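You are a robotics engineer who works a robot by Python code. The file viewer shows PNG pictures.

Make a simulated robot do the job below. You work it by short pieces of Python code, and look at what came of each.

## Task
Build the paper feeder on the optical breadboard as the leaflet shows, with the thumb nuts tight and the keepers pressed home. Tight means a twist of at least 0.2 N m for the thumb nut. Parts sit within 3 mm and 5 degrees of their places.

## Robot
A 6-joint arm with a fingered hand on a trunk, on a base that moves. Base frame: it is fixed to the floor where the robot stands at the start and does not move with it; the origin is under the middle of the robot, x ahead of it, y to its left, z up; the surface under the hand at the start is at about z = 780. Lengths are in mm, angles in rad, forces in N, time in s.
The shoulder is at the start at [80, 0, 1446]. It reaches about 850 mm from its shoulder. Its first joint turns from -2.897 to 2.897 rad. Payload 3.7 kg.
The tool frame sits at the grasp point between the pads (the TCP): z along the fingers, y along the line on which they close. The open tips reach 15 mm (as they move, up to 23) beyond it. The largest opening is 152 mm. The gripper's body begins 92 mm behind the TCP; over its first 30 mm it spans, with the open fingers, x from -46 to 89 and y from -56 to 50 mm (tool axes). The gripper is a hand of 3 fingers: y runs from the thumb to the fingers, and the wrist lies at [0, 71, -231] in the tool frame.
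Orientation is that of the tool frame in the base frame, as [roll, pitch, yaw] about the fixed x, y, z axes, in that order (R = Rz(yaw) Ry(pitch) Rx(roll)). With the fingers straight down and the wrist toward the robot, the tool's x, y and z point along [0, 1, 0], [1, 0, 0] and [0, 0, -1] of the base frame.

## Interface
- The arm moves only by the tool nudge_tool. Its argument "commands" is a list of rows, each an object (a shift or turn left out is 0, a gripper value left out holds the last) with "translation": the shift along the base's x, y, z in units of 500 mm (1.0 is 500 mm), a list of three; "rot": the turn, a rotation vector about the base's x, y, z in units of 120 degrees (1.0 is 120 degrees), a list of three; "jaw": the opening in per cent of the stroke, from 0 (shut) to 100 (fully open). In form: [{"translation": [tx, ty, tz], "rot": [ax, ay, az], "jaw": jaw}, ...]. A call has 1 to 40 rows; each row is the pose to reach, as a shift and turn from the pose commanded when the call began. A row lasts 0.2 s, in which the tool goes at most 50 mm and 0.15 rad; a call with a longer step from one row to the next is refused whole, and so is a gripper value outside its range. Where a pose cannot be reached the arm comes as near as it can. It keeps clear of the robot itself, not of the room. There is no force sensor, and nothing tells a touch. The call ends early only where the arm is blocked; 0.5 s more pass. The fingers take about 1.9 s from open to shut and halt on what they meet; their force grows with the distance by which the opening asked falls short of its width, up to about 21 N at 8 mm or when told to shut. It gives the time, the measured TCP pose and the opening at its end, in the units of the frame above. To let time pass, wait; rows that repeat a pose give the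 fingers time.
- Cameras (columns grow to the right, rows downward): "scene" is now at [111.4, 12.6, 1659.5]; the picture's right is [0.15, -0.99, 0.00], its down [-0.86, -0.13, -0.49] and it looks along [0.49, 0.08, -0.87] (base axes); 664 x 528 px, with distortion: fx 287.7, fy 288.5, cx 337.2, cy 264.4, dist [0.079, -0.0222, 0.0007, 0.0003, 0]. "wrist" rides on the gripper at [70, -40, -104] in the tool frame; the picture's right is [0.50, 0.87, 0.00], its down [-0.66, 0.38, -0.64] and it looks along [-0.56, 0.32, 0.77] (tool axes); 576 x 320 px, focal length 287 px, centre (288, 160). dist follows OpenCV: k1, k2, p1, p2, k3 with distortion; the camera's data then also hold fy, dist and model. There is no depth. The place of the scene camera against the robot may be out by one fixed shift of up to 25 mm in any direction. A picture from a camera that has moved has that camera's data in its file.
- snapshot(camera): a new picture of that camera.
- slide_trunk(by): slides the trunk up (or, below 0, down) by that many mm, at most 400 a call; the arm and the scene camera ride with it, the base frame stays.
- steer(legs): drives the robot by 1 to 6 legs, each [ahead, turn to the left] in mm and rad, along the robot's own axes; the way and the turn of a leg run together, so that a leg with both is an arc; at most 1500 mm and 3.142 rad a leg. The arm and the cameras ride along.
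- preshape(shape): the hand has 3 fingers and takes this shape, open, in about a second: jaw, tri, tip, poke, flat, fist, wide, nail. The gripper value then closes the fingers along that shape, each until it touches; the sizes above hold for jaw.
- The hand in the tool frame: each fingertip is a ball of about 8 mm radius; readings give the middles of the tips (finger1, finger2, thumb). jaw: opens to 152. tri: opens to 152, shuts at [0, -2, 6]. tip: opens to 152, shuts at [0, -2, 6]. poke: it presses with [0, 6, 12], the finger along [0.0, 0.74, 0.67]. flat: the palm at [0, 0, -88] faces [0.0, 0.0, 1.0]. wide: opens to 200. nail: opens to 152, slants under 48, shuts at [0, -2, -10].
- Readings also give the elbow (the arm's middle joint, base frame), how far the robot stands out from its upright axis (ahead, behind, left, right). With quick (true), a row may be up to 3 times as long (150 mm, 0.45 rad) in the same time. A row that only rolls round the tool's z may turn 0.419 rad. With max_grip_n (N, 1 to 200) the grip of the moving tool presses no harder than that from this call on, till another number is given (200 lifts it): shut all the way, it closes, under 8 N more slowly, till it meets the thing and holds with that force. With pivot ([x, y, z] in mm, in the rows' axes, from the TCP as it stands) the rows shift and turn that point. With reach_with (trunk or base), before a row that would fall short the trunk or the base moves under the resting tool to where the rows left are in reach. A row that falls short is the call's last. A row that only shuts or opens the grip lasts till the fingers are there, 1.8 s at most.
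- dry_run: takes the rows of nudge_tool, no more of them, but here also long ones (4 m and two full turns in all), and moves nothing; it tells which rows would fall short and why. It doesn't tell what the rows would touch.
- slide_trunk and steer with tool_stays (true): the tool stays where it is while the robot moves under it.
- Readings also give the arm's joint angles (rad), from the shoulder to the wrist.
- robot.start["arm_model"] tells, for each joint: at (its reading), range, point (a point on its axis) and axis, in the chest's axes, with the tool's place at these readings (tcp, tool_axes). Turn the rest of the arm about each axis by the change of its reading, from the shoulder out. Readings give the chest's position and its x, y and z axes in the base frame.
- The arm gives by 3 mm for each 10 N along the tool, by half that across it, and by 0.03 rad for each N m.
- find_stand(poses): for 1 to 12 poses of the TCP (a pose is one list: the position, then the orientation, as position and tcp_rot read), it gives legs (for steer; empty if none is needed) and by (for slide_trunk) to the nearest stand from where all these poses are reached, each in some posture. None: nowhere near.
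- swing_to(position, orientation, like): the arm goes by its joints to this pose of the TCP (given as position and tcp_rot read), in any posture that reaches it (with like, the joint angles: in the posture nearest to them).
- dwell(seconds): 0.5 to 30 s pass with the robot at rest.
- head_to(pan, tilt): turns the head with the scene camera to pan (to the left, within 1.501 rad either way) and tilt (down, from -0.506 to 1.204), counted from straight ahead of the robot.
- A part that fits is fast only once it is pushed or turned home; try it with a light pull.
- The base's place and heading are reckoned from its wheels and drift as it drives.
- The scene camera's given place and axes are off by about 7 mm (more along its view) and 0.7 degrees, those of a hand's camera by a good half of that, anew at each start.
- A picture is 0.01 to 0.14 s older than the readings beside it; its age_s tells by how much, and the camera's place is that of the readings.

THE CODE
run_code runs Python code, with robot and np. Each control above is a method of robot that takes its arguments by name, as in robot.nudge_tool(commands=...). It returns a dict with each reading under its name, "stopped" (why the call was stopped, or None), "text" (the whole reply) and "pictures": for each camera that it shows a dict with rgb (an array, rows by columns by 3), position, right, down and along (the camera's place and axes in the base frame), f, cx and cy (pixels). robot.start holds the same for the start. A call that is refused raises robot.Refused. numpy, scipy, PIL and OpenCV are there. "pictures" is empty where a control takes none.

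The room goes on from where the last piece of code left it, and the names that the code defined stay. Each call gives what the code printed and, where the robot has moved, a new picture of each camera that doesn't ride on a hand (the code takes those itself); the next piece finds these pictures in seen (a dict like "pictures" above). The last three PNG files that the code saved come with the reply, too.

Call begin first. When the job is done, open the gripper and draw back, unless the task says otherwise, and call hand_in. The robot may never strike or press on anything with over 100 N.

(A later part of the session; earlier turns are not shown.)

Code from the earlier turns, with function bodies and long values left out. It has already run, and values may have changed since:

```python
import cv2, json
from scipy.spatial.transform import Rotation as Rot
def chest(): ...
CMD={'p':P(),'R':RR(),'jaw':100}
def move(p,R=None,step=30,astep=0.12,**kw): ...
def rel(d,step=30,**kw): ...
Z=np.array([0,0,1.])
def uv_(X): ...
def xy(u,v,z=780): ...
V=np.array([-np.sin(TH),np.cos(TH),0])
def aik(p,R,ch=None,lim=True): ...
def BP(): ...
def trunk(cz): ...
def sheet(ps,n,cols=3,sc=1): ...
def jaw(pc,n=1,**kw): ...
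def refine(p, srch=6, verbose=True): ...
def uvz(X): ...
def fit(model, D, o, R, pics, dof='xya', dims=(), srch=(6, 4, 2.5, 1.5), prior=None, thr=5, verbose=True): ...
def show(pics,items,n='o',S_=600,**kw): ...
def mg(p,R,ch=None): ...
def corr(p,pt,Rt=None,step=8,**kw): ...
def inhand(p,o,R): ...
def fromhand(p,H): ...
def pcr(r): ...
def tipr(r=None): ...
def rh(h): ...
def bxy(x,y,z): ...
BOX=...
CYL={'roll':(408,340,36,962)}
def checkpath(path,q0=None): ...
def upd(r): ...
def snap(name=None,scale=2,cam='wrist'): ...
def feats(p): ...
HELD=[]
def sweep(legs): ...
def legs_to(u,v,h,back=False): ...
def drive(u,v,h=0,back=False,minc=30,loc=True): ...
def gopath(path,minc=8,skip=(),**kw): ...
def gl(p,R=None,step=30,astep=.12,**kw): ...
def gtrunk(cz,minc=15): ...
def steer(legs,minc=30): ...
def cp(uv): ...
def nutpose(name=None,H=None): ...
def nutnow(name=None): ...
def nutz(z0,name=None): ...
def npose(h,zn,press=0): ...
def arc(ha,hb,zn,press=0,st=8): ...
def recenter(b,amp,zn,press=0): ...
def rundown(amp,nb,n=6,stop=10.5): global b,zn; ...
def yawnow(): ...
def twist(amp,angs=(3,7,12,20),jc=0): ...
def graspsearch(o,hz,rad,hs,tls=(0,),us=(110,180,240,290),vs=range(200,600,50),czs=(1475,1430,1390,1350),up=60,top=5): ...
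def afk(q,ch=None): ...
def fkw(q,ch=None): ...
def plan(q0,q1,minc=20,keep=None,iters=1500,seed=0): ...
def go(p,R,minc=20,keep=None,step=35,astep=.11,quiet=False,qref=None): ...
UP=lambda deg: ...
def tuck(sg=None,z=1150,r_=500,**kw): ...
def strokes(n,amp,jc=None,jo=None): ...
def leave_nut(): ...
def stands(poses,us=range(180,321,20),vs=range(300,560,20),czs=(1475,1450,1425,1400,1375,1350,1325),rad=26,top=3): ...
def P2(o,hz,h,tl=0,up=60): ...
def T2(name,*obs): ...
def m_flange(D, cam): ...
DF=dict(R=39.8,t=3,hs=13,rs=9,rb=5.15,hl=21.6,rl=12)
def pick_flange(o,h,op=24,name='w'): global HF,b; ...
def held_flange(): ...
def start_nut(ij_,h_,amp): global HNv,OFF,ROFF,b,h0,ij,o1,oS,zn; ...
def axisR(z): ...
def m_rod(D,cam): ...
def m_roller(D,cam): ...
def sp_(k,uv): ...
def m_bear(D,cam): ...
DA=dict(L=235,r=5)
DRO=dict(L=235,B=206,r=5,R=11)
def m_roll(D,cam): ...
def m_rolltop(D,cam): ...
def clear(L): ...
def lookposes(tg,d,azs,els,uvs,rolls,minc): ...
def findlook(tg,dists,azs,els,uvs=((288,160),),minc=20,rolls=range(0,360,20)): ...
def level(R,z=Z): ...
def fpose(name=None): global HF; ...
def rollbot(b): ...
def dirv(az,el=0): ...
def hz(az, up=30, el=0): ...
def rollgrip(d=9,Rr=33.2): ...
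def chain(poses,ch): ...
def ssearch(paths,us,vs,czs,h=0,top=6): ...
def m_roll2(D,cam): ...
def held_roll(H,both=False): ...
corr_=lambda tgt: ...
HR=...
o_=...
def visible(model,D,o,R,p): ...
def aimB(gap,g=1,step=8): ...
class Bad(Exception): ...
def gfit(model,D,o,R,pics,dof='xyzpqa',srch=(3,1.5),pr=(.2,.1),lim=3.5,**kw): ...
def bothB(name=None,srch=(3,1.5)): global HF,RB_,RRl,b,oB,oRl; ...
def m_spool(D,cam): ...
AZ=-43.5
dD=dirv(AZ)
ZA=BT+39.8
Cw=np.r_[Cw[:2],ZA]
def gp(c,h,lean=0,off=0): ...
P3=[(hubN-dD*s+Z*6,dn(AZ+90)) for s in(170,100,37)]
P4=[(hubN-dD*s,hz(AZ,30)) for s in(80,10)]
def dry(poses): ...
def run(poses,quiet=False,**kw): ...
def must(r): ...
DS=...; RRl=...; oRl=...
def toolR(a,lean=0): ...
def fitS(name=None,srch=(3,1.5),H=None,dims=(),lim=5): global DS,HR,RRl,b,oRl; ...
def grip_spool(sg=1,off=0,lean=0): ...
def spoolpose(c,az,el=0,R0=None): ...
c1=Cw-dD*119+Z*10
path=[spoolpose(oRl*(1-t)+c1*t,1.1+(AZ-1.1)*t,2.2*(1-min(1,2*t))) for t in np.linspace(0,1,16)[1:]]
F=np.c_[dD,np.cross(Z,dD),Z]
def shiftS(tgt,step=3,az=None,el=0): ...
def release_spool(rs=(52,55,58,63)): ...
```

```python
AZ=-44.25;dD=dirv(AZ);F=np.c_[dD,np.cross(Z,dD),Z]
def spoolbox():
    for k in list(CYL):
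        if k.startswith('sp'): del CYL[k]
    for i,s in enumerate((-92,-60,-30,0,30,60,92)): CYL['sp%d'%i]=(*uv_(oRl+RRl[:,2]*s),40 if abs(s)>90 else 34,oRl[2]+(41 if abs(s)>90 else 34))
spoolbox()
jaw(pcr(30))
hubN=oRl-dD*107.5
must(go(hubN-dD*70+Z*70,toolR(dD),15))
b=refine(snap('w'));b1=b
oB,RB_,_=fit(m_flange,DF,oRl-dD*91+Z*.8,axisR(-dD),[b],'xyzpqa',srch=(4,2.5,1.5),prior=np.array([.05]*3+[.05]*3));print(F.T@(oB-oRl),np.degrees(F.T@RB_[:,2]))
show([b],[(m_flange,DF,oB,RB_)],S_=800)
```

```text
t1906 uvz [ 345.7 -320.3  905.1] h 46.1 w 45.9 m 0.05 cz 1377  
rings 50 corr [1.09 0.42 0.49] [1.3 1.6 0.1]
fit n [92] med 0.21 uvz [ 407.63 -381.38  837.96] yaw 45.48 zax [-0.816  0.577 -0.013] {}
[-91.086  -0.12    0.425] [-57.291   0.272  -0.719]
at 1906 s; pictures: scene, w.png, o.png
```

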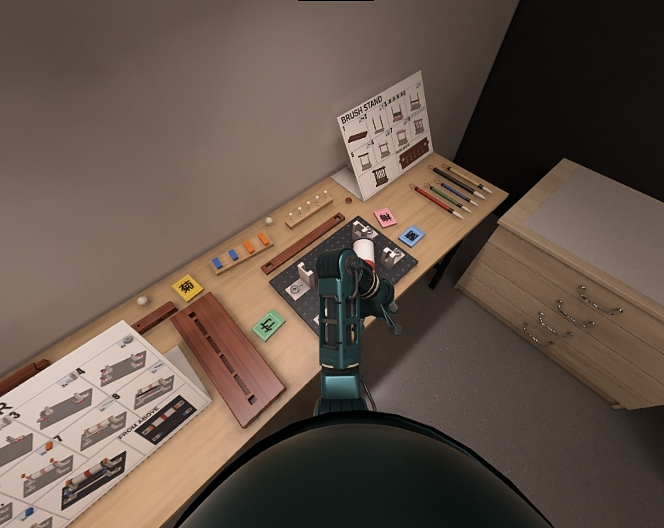

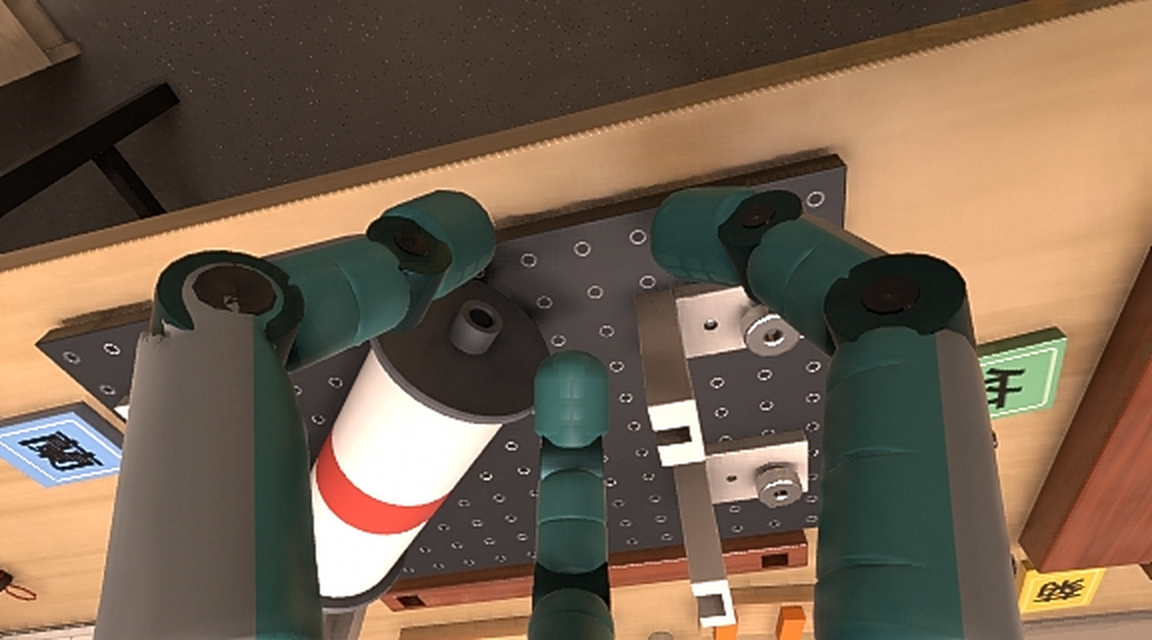

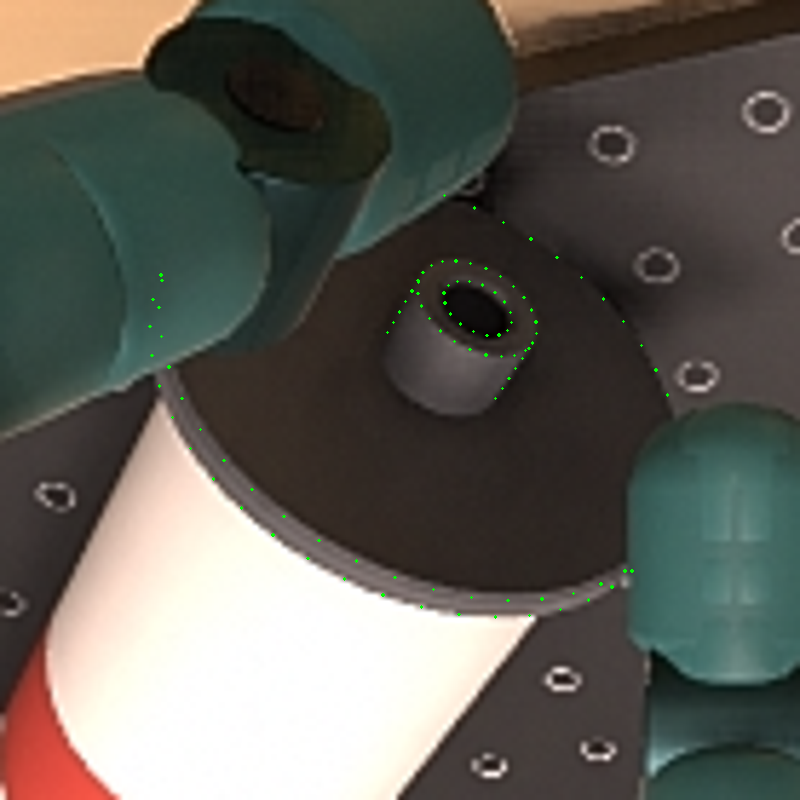

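```python
dA=dirv(-14.8);oAx=xy(524.5,606,798.5);oW=xy(537.5,654,798.5);oK=xy(550.5,702,798.5)
def rodgrip(Rr,d):
    y=np.sqrt((Rr+7)**2-d*d);r=2*y/1.5;return r,np.array([0,.5*r-y,6-d])
print(rodgrip(5,3),rodgrip(11,4))
for lean in(0,10,-10):
    R=toolR(dA,lean);pg=oAx-dA*40-R@rodgrip(5,3)[1];print(lean,R[:,2].round(2),R[:,1]@V)
    res=ssearch([[(pg+Z*80,R),(pg,R)]],range(-80,241,40),range(380,561,30),(1440,1400,1360,1320,1280),top=200)
    res=[r for r in res if np.hypot(r[1]-400,r[2]-790)>=372];print(res[:4])
```

```text
(np.float64(15.491933384829666), array([ 0.   , -3.873,  3.   ])) (np.float64(23.39990503304566), array([ 0.  , -5.85,  2.  ]))
0 [ 0.  0. -1.] 0.9668233886044595
[(0.1, 0, 560, 1440, [0.1]), (0.07, -40, 560, 1400, [0.07]), (0.02, 40, 560, 1440, [0.02])]
10 [-0.02 -0.17 -0.98] 0.9521351688912066
[]
-10 [ 0.02  0.17 -0.98] 0.9521351688912066
[(0.14, 0, 560, 1440, [0.14]), (0.12, 0, 530, 1440, [0.12]), (0.11, 0, 470, 1440, [0.11]), (0.11, 0, 500, 1440, [0.11])]
at 1906 s; pictures: none, as the robot has not moved
```

```python
R=toolR(dA,-12);pg=oAx-dA*40-R@rodgrip(5,3)[1]
res=ssearch([[(pg+Z*50,R),(pg,R)]],range(-80,121,15),range(470,531,20),range(1380,1476,15),top=8);print(res)
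must(gl(CMD['p']+Z*30+dD*60,None,20))
must(go(bxy(470,0,1000),rh(135),30))
must(gtrunk(1450))
```

```text
[(0.34, 10, 510, 1470, [0.34]), (0.34, 10, 530, 1470, [0.34]), (0.33, 10, 490, 1470, [0.33]), (0.32, -5, 490, 1455, [0.32]), (0.32, -5, 510, 1455, [0.32]), (0.32, -5, 530, 1455, [0.32]), (0.31, 25, 530, 1470, [0.31]), (0.3, -20, 490, 1440, [0.3])]
t1907 uvz [ 388.4 -361.3  935.2] h 46.1 w 45.9 m 0.04 cz 1377  
t1909 uvz [ 427.9 -315.5  998.5] h 91.6 w 45.9 m 0.15 cz 1377  
t1910 uvz [ 427.7 -314.2 1071.1] h 91.6 w 45.9 m 0.15 cz 1448
at 1910 s; pictures: scene
```

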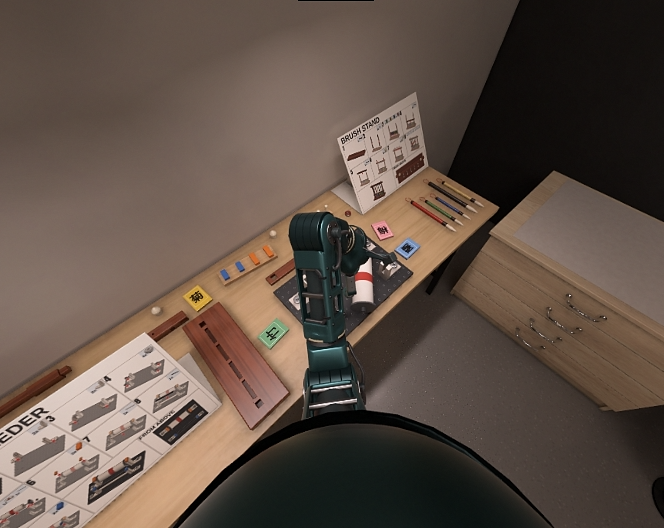

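```python
legs=legs_to(5,495,0,True);print(legs,sweep(legs))
must(drive(5,495,0,back=True))
must(gtrunk(1462))
jaw(pcr(25))
R=toolR(dA,-12);pg=oAx-dA*40-R@rodgrip(5,3)[1]
print([mg(pg+Z*z,R) for z in(0,30,60,100)])
must(go(pg+Z*70,R,20))
b=snap('w')
```

```text
[[0, -0.6307027018616331], [-490.65268999872524, 0], [0, 1.3958079651748214]] {'column': 64}
{'column': 64}  loc: inl 27 / 140 vspan -563.0 845.0 shift [-3.3 -7.8] turn -0.37
base [  1. 486.] 0.2
t1919 uvz [ 465.5  490.9 1083. ] h 135.7 w 45.9 m 0.14 cz 1461  
[-9, 0.45, 0.3, 0.13]
t1923 uvz [485.6 619.8 872.5] h 75.2 w 34.3 m 0.25 cz 1461
at 1923 s; pictures: scene, w.png
```

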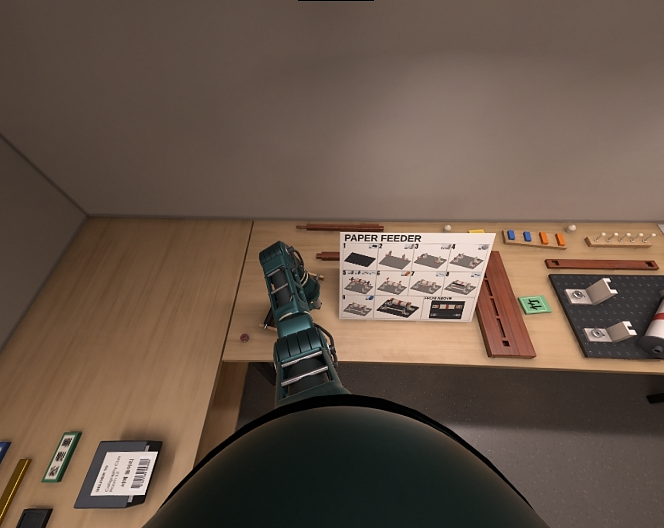

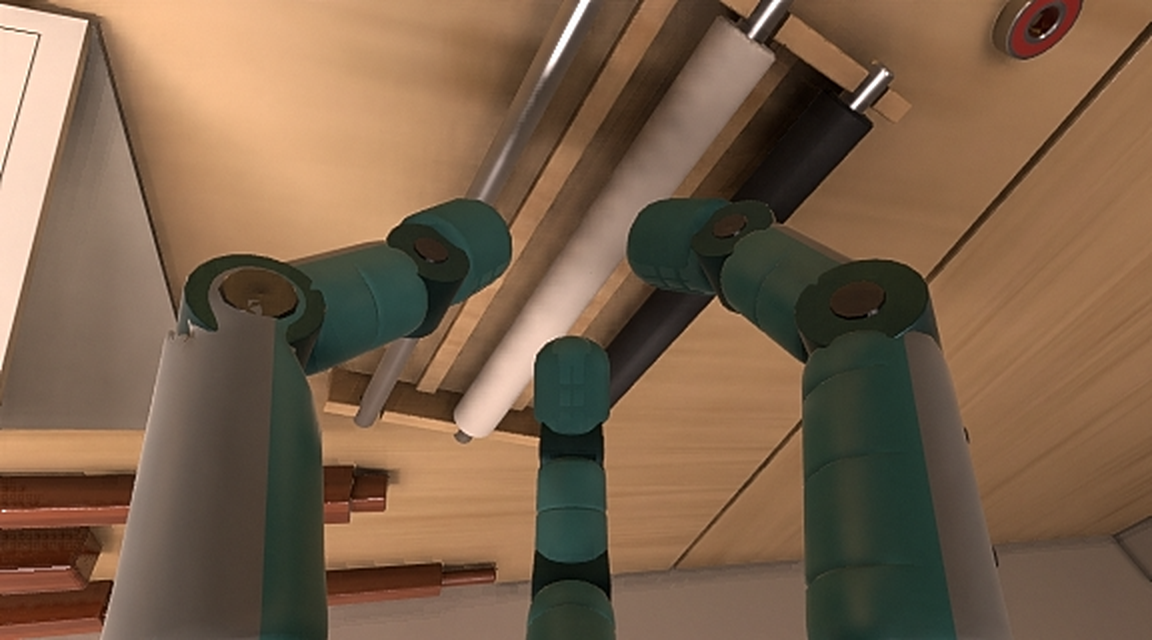

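```python
views=[b]
must(gtrunk(1445))
pA=np.cross(Z,dA)
must(gl(pg+Z*55-dA*45-pA*30,R,15,quiet=True));views.append(snap())
must(gl(pg+Z*55-dA*45+pA*25,R,15,quiet=True));views.append(snap())
RW=axisR(dA)
oW1,RW1,_=fit(m_roller,DRO,oW,RW,views,'xyza',srch=(12,8,5,3,1.5))
oAx1,RAx1,_=fit(m_rod,DA,oAx+oW1-oW,RW1,views,'xyza',srch=(3,2,1.5))
show(views,[(m_roller,DRO,oW1,RW1),(m_rod,DA,oAx1,RAx1)],S_=640)
sheet([p['rgb'] for p in views[1:]],'z',cols=1,sc=2)
```

```text
t1924 uvz [485.6 619.4 857.8] h 75.2 w 34.3 m 0.26 cz 1448  
fit n [111, 96, 147] med 0.41 uvz [537.   650.56 798.38] yaw -105.15 zax [ 0.995 -0.103  0.   ] {}
fit n [45, 100, 34] med 0.16 uvz [523.14 601.09 799.  ] yaw -105.0 zax [ 0.995 -0.1    0.   ] {}
at 1926 s; pictures: scene, o.png, z.png
```

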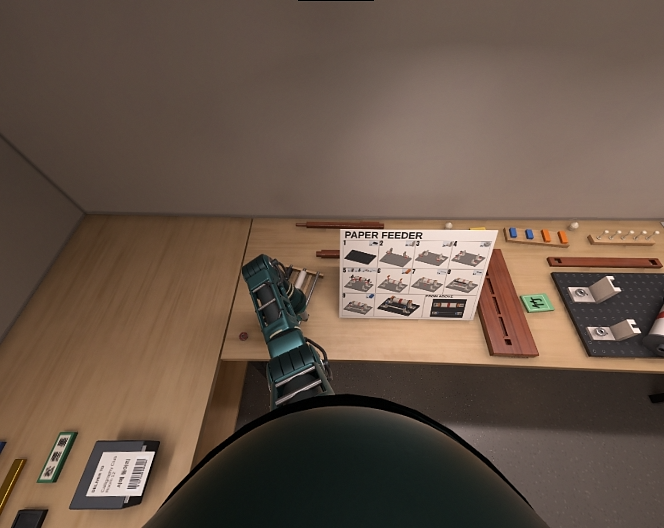

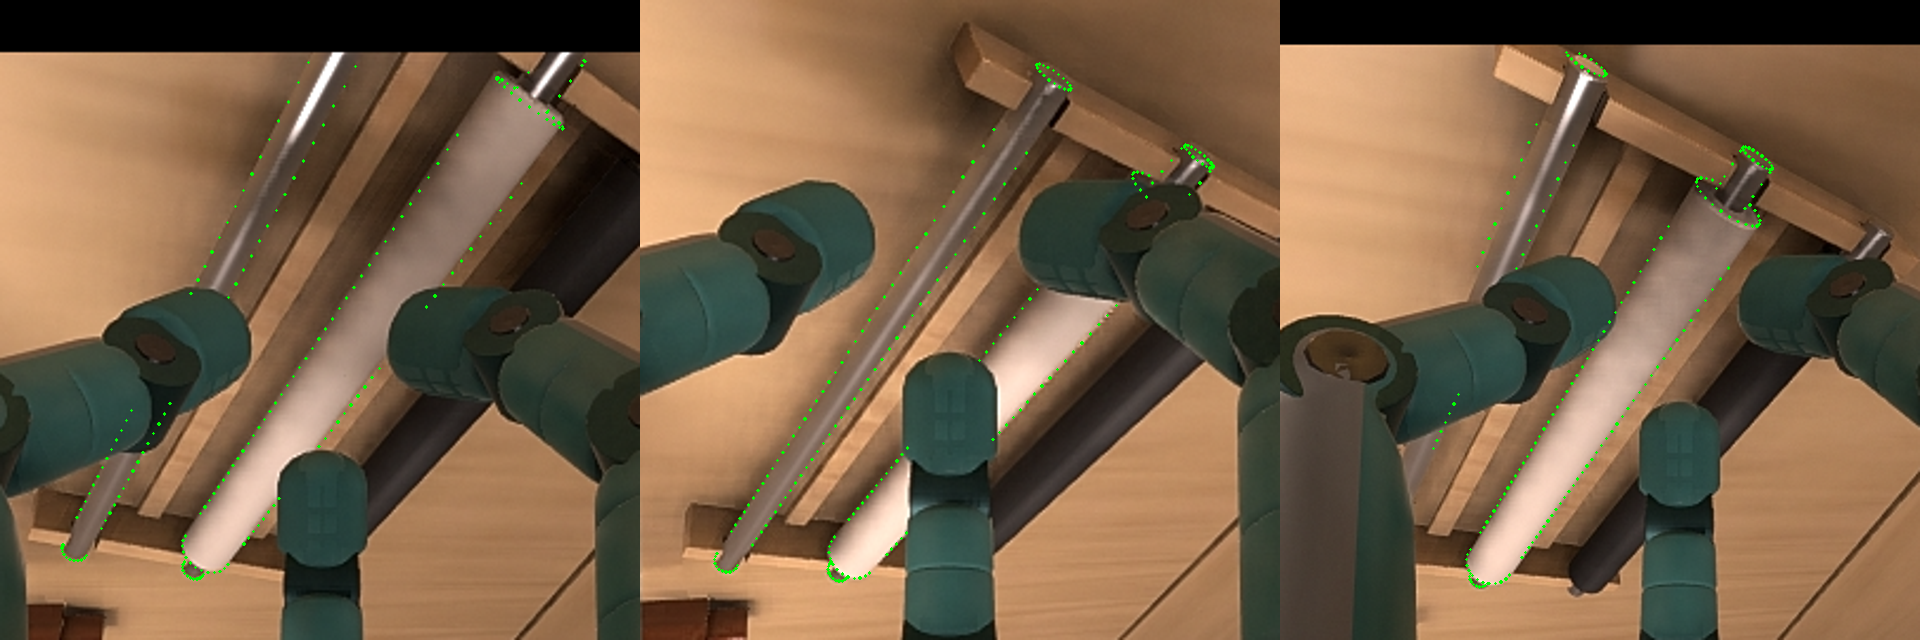

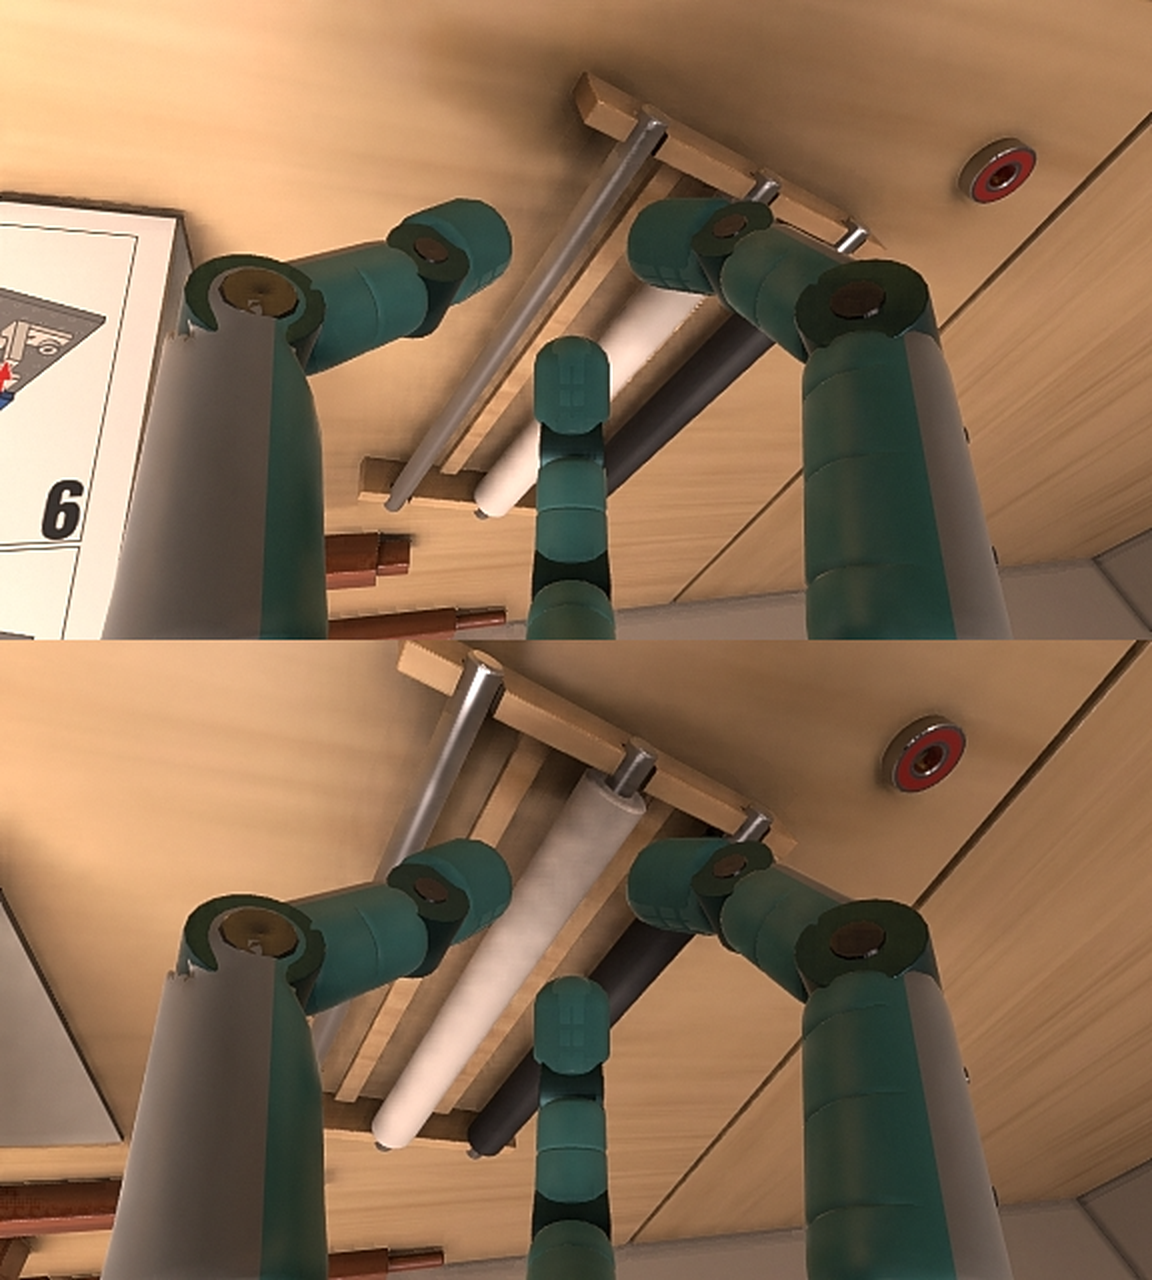

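```python
dA=RAx1[:,2].copy();oAx1[2]=798.7;R=toolR(dA,-12);rA,cA=rodgrip(5,2)
def pgA(): return oAx1-dA*40-R@cA
must(gl(pgA()+Z*35,R,15,quiet=True))
q=[q for q in aik(pgA(),R) if q[5]<0][0];print(mg(pgA(),R))
move(pgA()+Z*14,R,6,quiet=True);b=snap('w')
o_,R_=gfit(m_rod,DA,oAx1,RAx1,[b],'xy',srch=(2,1.5),pr=(.3,.1));print(uvz(o_)-uvz(oAx1),uvz(b['tp'])-uvz(CMD['p']))
show([b],[(m_roller,DRO,oW1,RW1),(m_rod,DA,oAx1,RAx1)],S_=800)
```

```text
NOT RUN {'table': 38, 'rack': 3} 0.0
Traceback (most recent call last):
  File "code166", line 3, in <module>
    must(gl(pgA()+Z*35,R,15,quiet=True))
    ~~~~^^^^^^^^^^^^^^^^^^^^^^^^^^^^^^^^
  File "code155", line 17, in must
    if not r: raise Bad('not run')
              ^^^^^^^^^^^^^^^^^^^^
Bad: not run
at 1926 s; pictures: none, as the robot has not moved
```

```python
BOX['rack']=(405,672,553,752,808)
must(gl(pgA()+Z*35,R,15,quiet=True))
print(mg(pgA(),R))
move(pgA()+Z*14,R,6,quiet=True);b=snap('w')
o_,R_=gfit(m_rod,DA,oAx1,RAx1,[b],'xy',srch=(2,1.5),pr=(.3,.1));print(uvz(o_)-uvz(oAx1),uvz(b['tp'])-uvz(CMD['p']))
show([b],[(m_roller,DRO,oW1,RW1),(m_rod,DA,oAx1,RAx1)],S_=800)
```

```text
0.54
[0.445 0.491 0.   ] [ 1.874  0.426 -1.633]
at 1929 s; pictures: scene, w.png, o.png
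```

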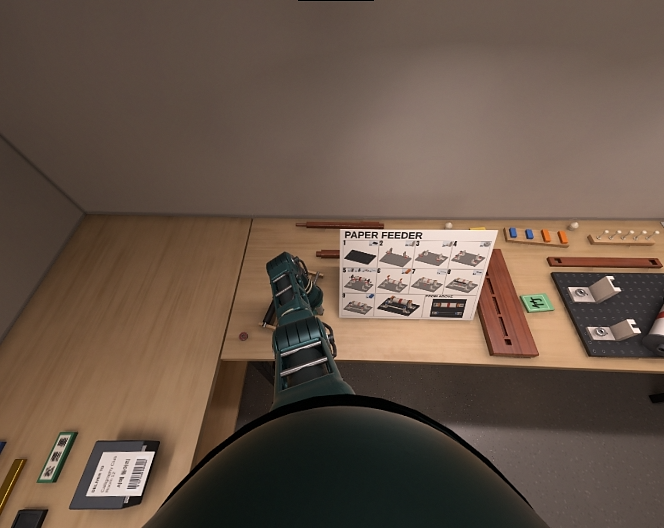

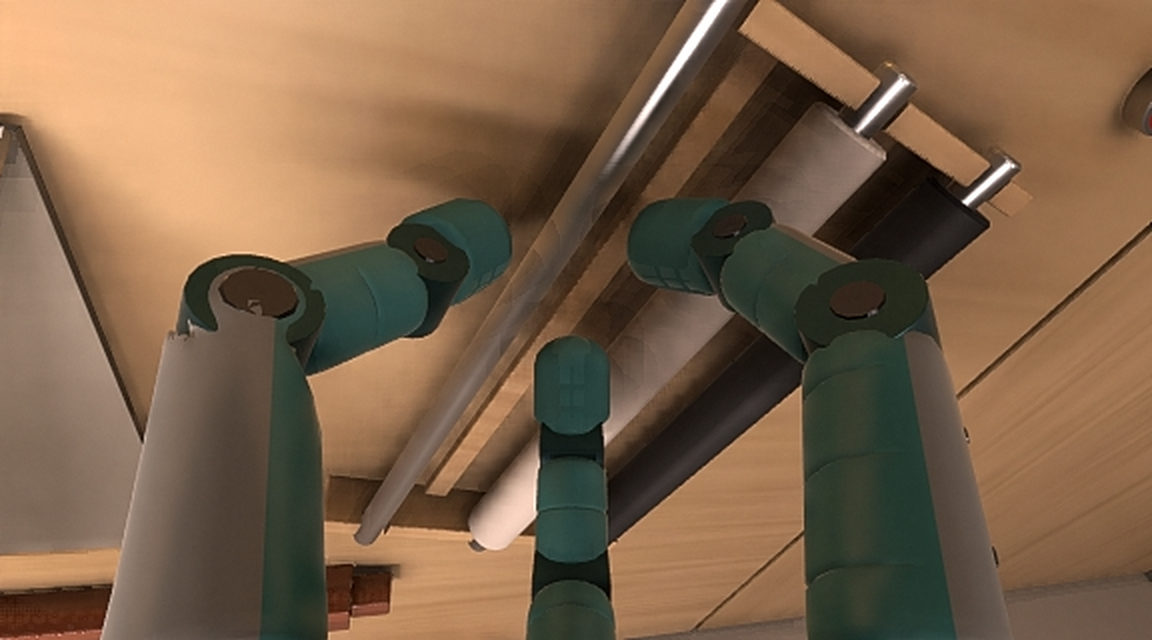

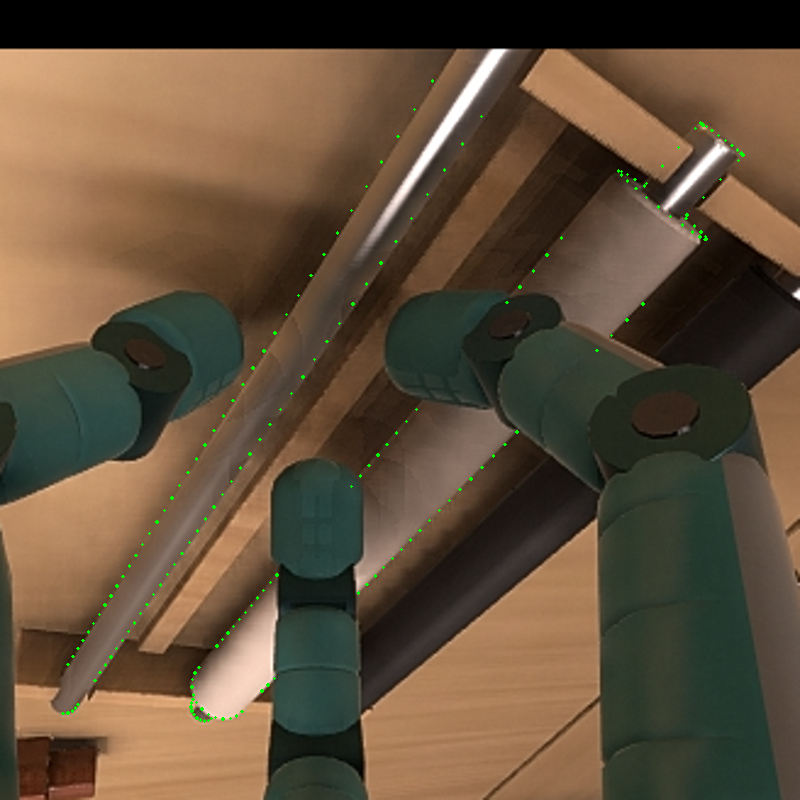

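```python
oAx1=oAx1+(o_-oAx1)*.6
corr(b,pgA(),None,4,quiet=True);b=snap();print(uvz(b['tp'])-uvz(pgA()))
for r_ in(21,18,15,13,11): jaw(pcr(r_),2);print(r_,tipr())
b=snap();HA=inhand(b,oAx1,RAx1)
rel([0,0,12],2,quiet=True)
b=snap('w');o_,R_,_=fit(m_rod,DA,*fromhand(b,HA),[b],'xyzpqa',srch=(5,3,1.5),prior=np.array([.3,.3,.3,.1,.1,.1]));print(inhand(b,o_,R_)[0],inhand(b,o_,R_)[1][:,2],HA[0],tipr())
show([b],[(m_rod,DA,o_,R_)],S_=800)
```

```text
[0.373 0.637 0.667]
21 [[23.1, 7.1], [22.0, 6.7], [22.4, 6.8]]
18 [[18.7, 5.9], [18.4, 6.0], [18.0, 5.6]]
15 [[9.2, 2.3], [9.1, 2.1], [17.1, 5.8]]
13 [[7.2, 2.7], [8.7, 2.0], [15.9, 5.9]]
11 [[7.2, 2.7], [7.0, 1.8], [15.9, 5.9]]
fit n [64] med 0.07 uvz [521.89 598.73 809.21] yaw -104.12 zax [ 0.994 -0.085 -0.068] {}
[-39.458  -6.571   4.424] [-0.998  0.005  0.069] [-39.356  -4.709   4.193] [[6.7, 2.1], [7.1, 2.2], [17.3, 5.9]]
at 1937 s; pictures: scene, w.png, o.png
```

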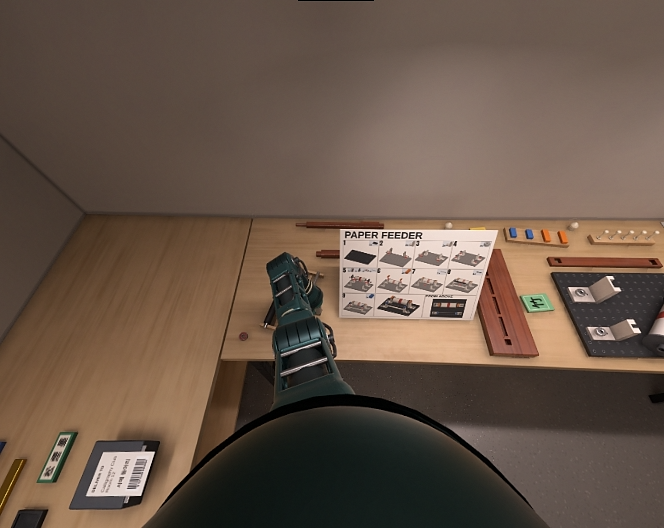

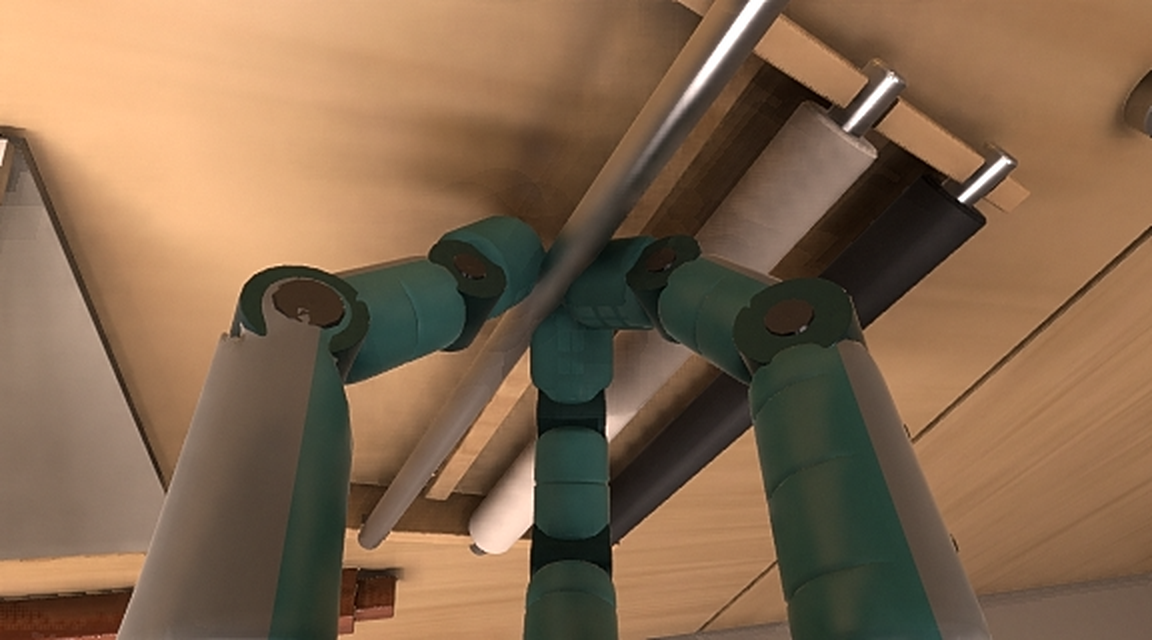

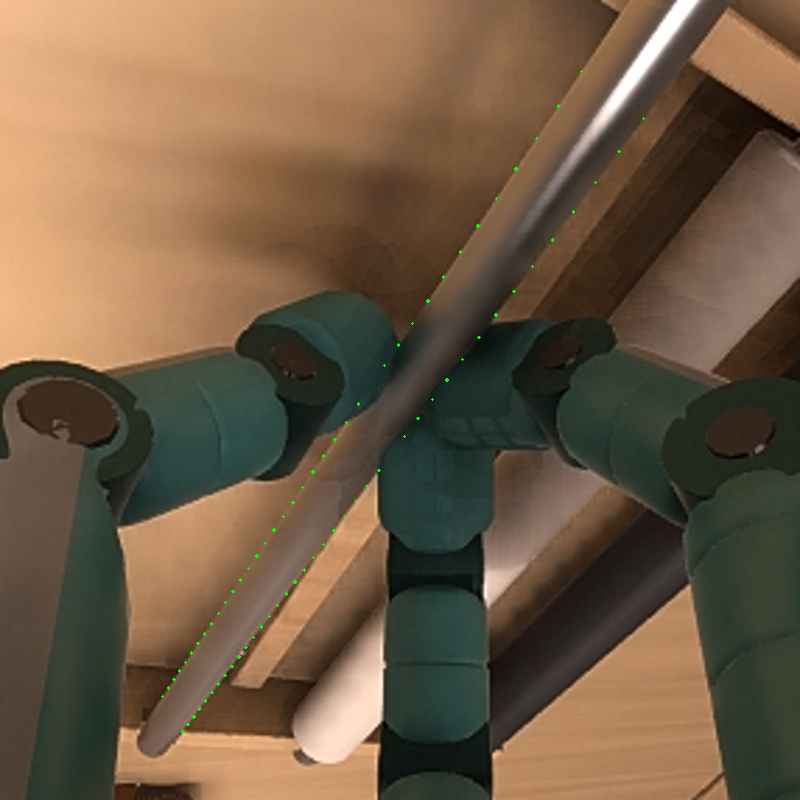

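```python
HA=inhand(b,o_,R_);b0=b
rel([0,0,6],2,quiet=True);b=snap('w')
o_,R_,_=fit(m_rod,DA,*fromhand(b,HA),[b],'xyzpqa',srch=(5,3,1.5),prior=np.array([.3,.3,.3,.1,.1,.1]));print(inhand(b,o_,R_)[0],inhand(b,o_,R_)[1][:,2],tipr())
upd(robot.dwell(seconds=4));b2=snap()
sheet([cv2.resize(p['rgb'][220:300,160:240],None,fx=6,fy=6,interpolation=cv2.INTER_CUBIC) for p in(b0,b,b2)],'z',cols=3)
```

```text
fit n [72] med 0.1 uvz [520.87 599.24 814.02] yaw -103.48 zax [ 0.99  -0.074 -0.12 ] {}
[-39.231  -6.604   6.55 ] [-0.993  0.004  0.122] [[6.7, 2.1], [7.1, 2.2], [17.3, 5.9]]
at 1942 s; pictures: scene, w.png, z.png
```

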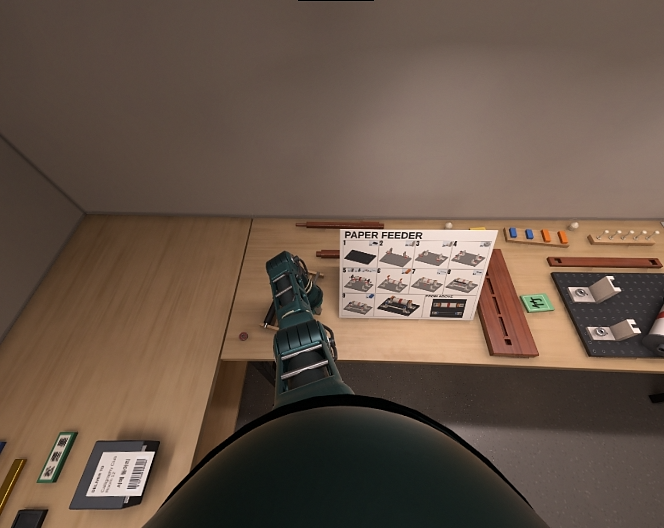

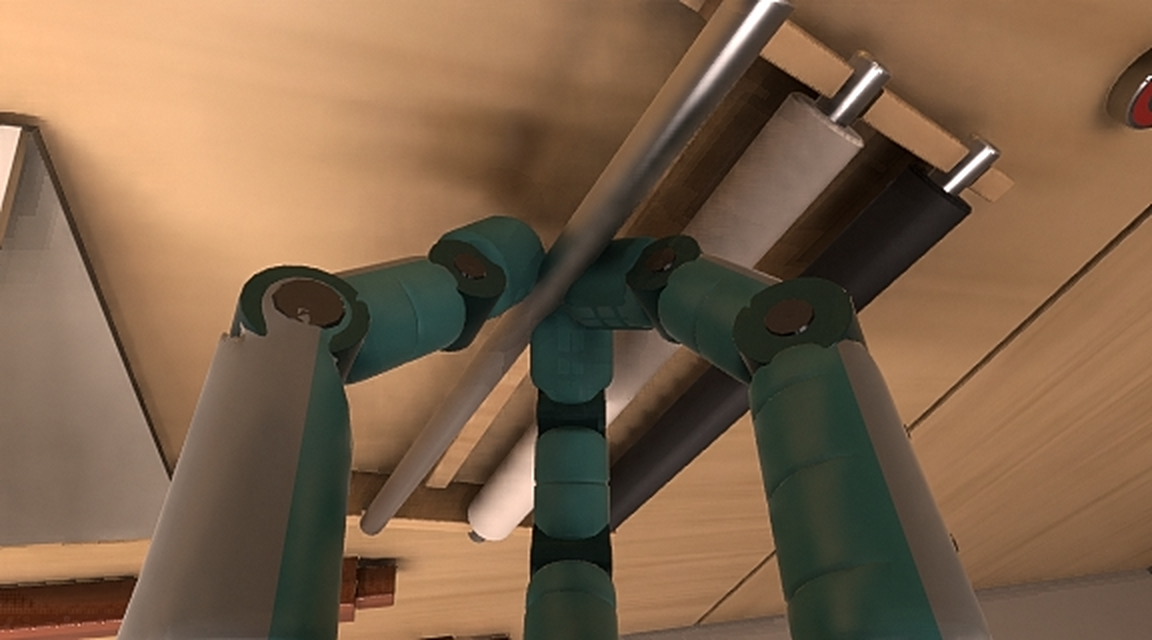

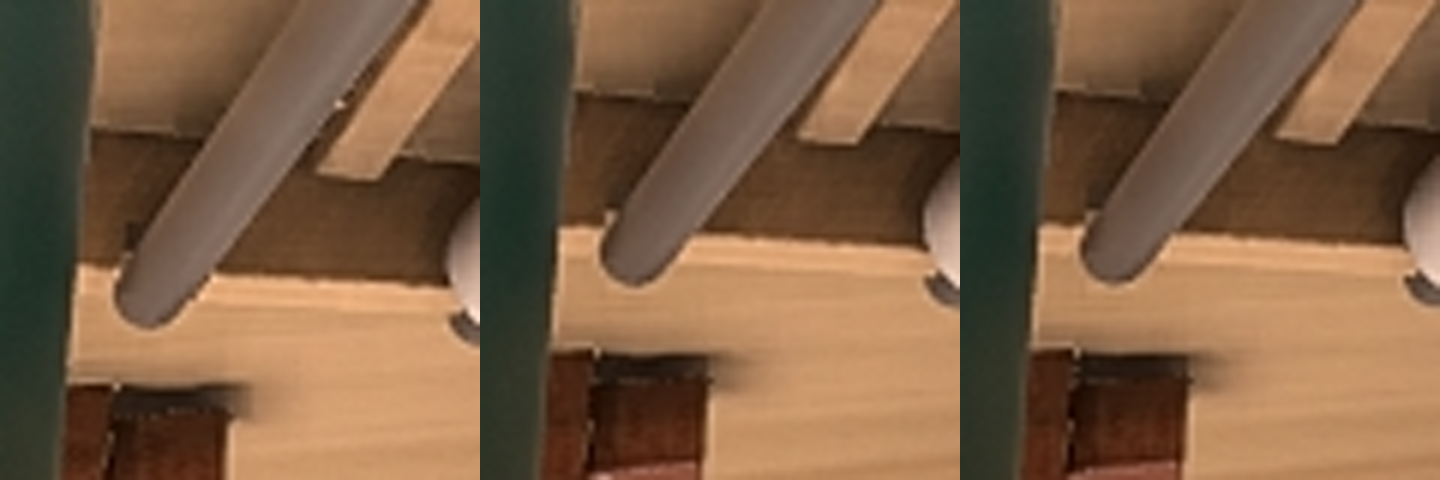

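```python
HA=inhand(b,o_,R_);pA=np.cross(Z,dA)
def axfit(H,name=None,srch=(4,2.5,1.5)):
    b=snap(name);o,R_=gfit(m_rod,DA,*fromhand(b,H),[b],srch=srch,pr=(.3,.1),lim=5);return b,o,R_,inhand(b,o,R_)
for dz in(-6,-5):
    rel([0,0,dz],2,quiet=True);b,o_,R_,HA=axfit(HA);ne=o_-R_[:,2]*110-(oAx1-dA*110);print('near end',(ne@dA).round(1),(ne@pA).round(1),ne[2].round(1))
    rel(-pA*(ne@pA)*.62,2,quiet=True);b,o_,R_,HA=axfit(HA);ne=o_-R_[:,2]*110-(oAx1-dA*110);print('near end',(ne@dA).round(1),(ne@pA).round(1),ne[2].round(1))
for dz in(-3,-2.5):
    rel([0,0,dz],1.5,quiet=True);b,o_,R_,HA=axfit(HA,'w');ne=o_-R_[:,2]*110-(oAx1-dA*110);print('near end',(ne@dA).round(1),(ne@pA).round(1),ne[2].round(1))
```

```text
near end -1.5 -3.9 19.7
near end -0.6 -1.3 18.2
near end -2.4 -0.8 10.3
near end -1.2 0.2 10.2
near end -1.2 0.7 6.8
near end -1.3 -1.1 6.2
at 1946 s; pictures: scene, w.png
```

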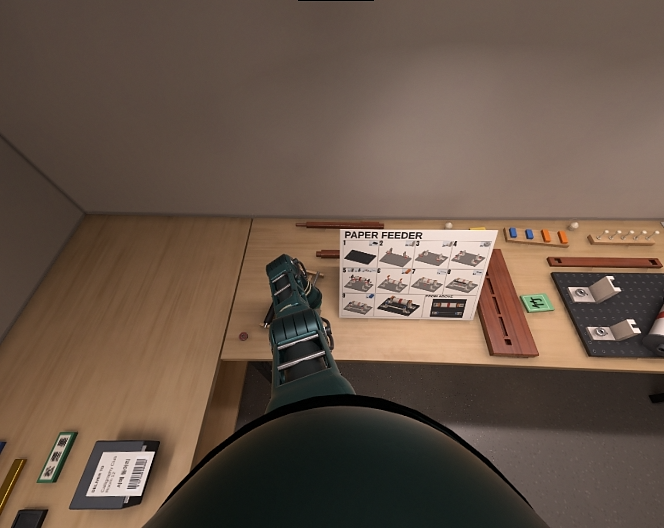

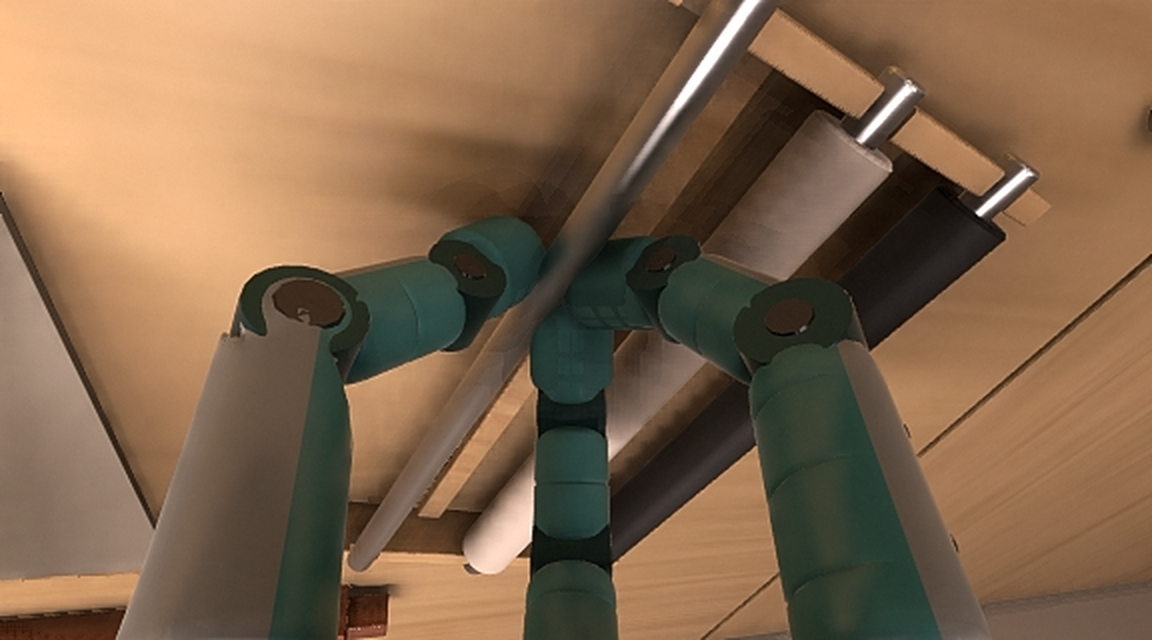

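```python
for dz in(-2,-1.5):
    rel([0,0,dz],1.5,quiet=True);b,o_,R_,HA=axfit(HA);ne=o_-R_[:,2]*110-(oAx1-dA*110);print('near end',(ne@dA).round(1),(ne@pA).round(1),ne[2].round(1),uvz(b['tp'])-uvz(CMD['p']))
for r_ in(15,18,21,25): jaw(pcr(r_),2)
rel([0,0,18],4,quiet=True);b=snap('w')
o_,R_=gfit(m_rod,DA,oAx1,RAx1,[b],'xy',srch=(3,1.5),pr=(.1,.1));print(uvz(o_)-uvz(oAx1))
show([b],[(m_roller,DRO,oW1,RW1),(m_rod,DA,oAx1,RAx1)],S_=800)
```

```text
near end -2.3 -1.9 3.6 [ 0.197  0.222 -0.265]
near end -2.7 0.1 2.4 [0.322 2.228 0.035]
[-1.862  0.428  0.   ]
at 1952 s; pictures: scene, w.png, o.png
```

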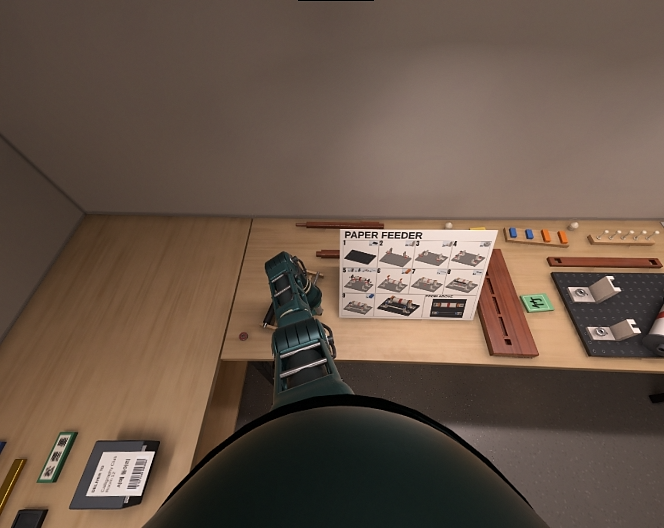

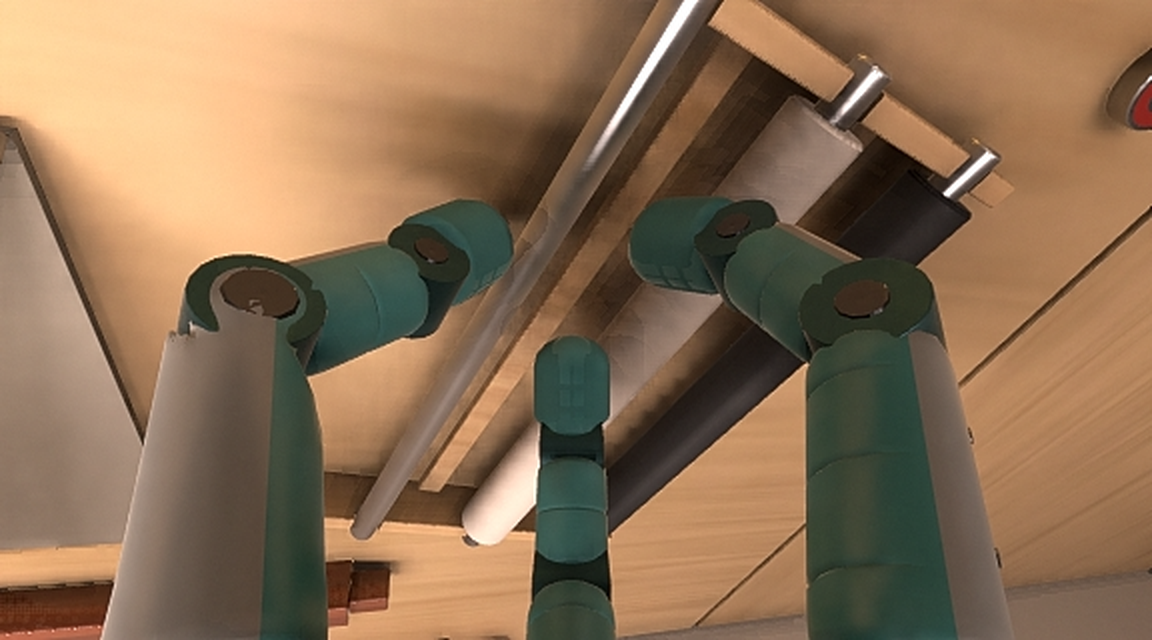

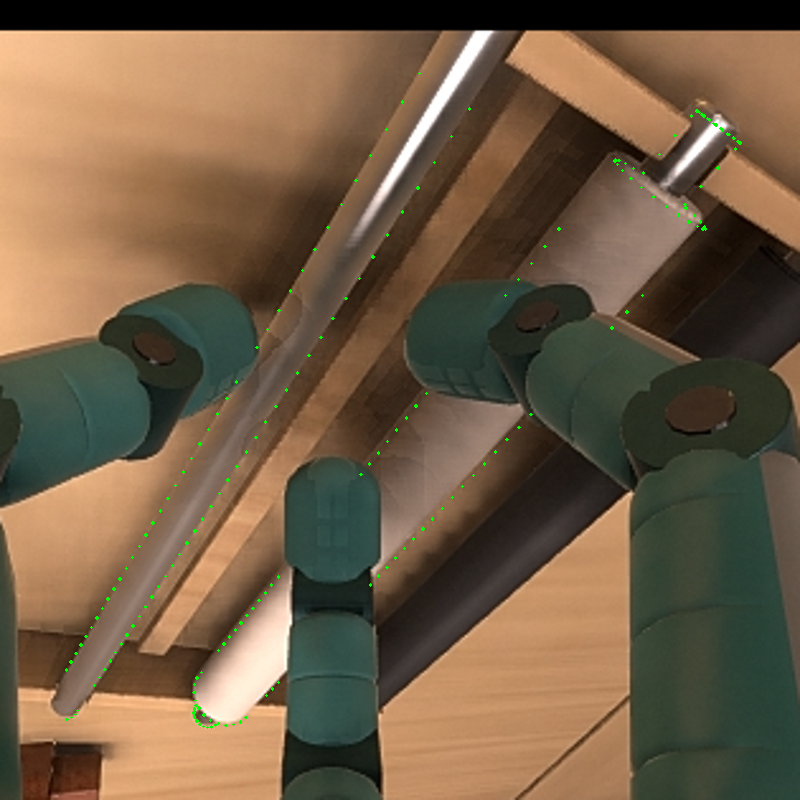

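```python
rel([0,0,20],8,quiet=True)
must(steer([[35,0]]))
b=snap();print(uvz(b['tp']))
oW2,RW2,_=fit(m_roller,DRO,oW1,RW1,[b],'xya',srch=(5,3,1.5))
oAx2,RAx2,_=fit(m_rod,DA,oAx1+oW2-oW1,RW2,[b],'xya',srch=(2.5,1.5),prior=np.array([.2,.2,.2,.5,.5,.5]))
dA=RAx2[:,2].copy();pA=np.cross(Z,dA);R=toolR(dA,-12);cA=np.array([0,-5.5,3.0])
def pgA(): return oAx2-dA*2-R@cA
print(mg(pgA(),R))
move(pgA()+Z*14,R,6,quiet=True);b=snap()
oAx2,_=gfit(m_rod,DA,oAx2,RAx2,[b],'xy',srch=(2,1.5),pr=(.3,.1))
corr(b,pgA(),None,4,quiet=True);b=snap();print(uvz(b['tp'])-uvz(pgA()))
for r_ in(21,18,15,12,9): jaw(pcr(r_),2);print(r_,tipr())
b=snap();HA=inhand(b,oAx2,RAx2)
rel([0,0,14],2,quiet=True);b,o_,R_,HA=axfit(HA,'w',srch=(6,3,1.5));print(HA[0],HA[1][:,2],uvz(o_),R_[2,2])
show([b],[(m_rod,DA,o_,R_)],S_=800)
```

```text
NOT DRIVEN {'leaf': 47, 'table': 39, 'rack': 12}
Traceback (most recent call last):
  File "code172", line 2, in <module>
    must(steer([[35,0]]))
    ~~~~^^^^^^^^^^^^^^^^^
  File "code155", line 17, in must
    if not r: raise Bad('not run')
              ^^^^^^^^^^^^^^^^^^^^
Bad: not run
at 1953 s; pictures: scene
```

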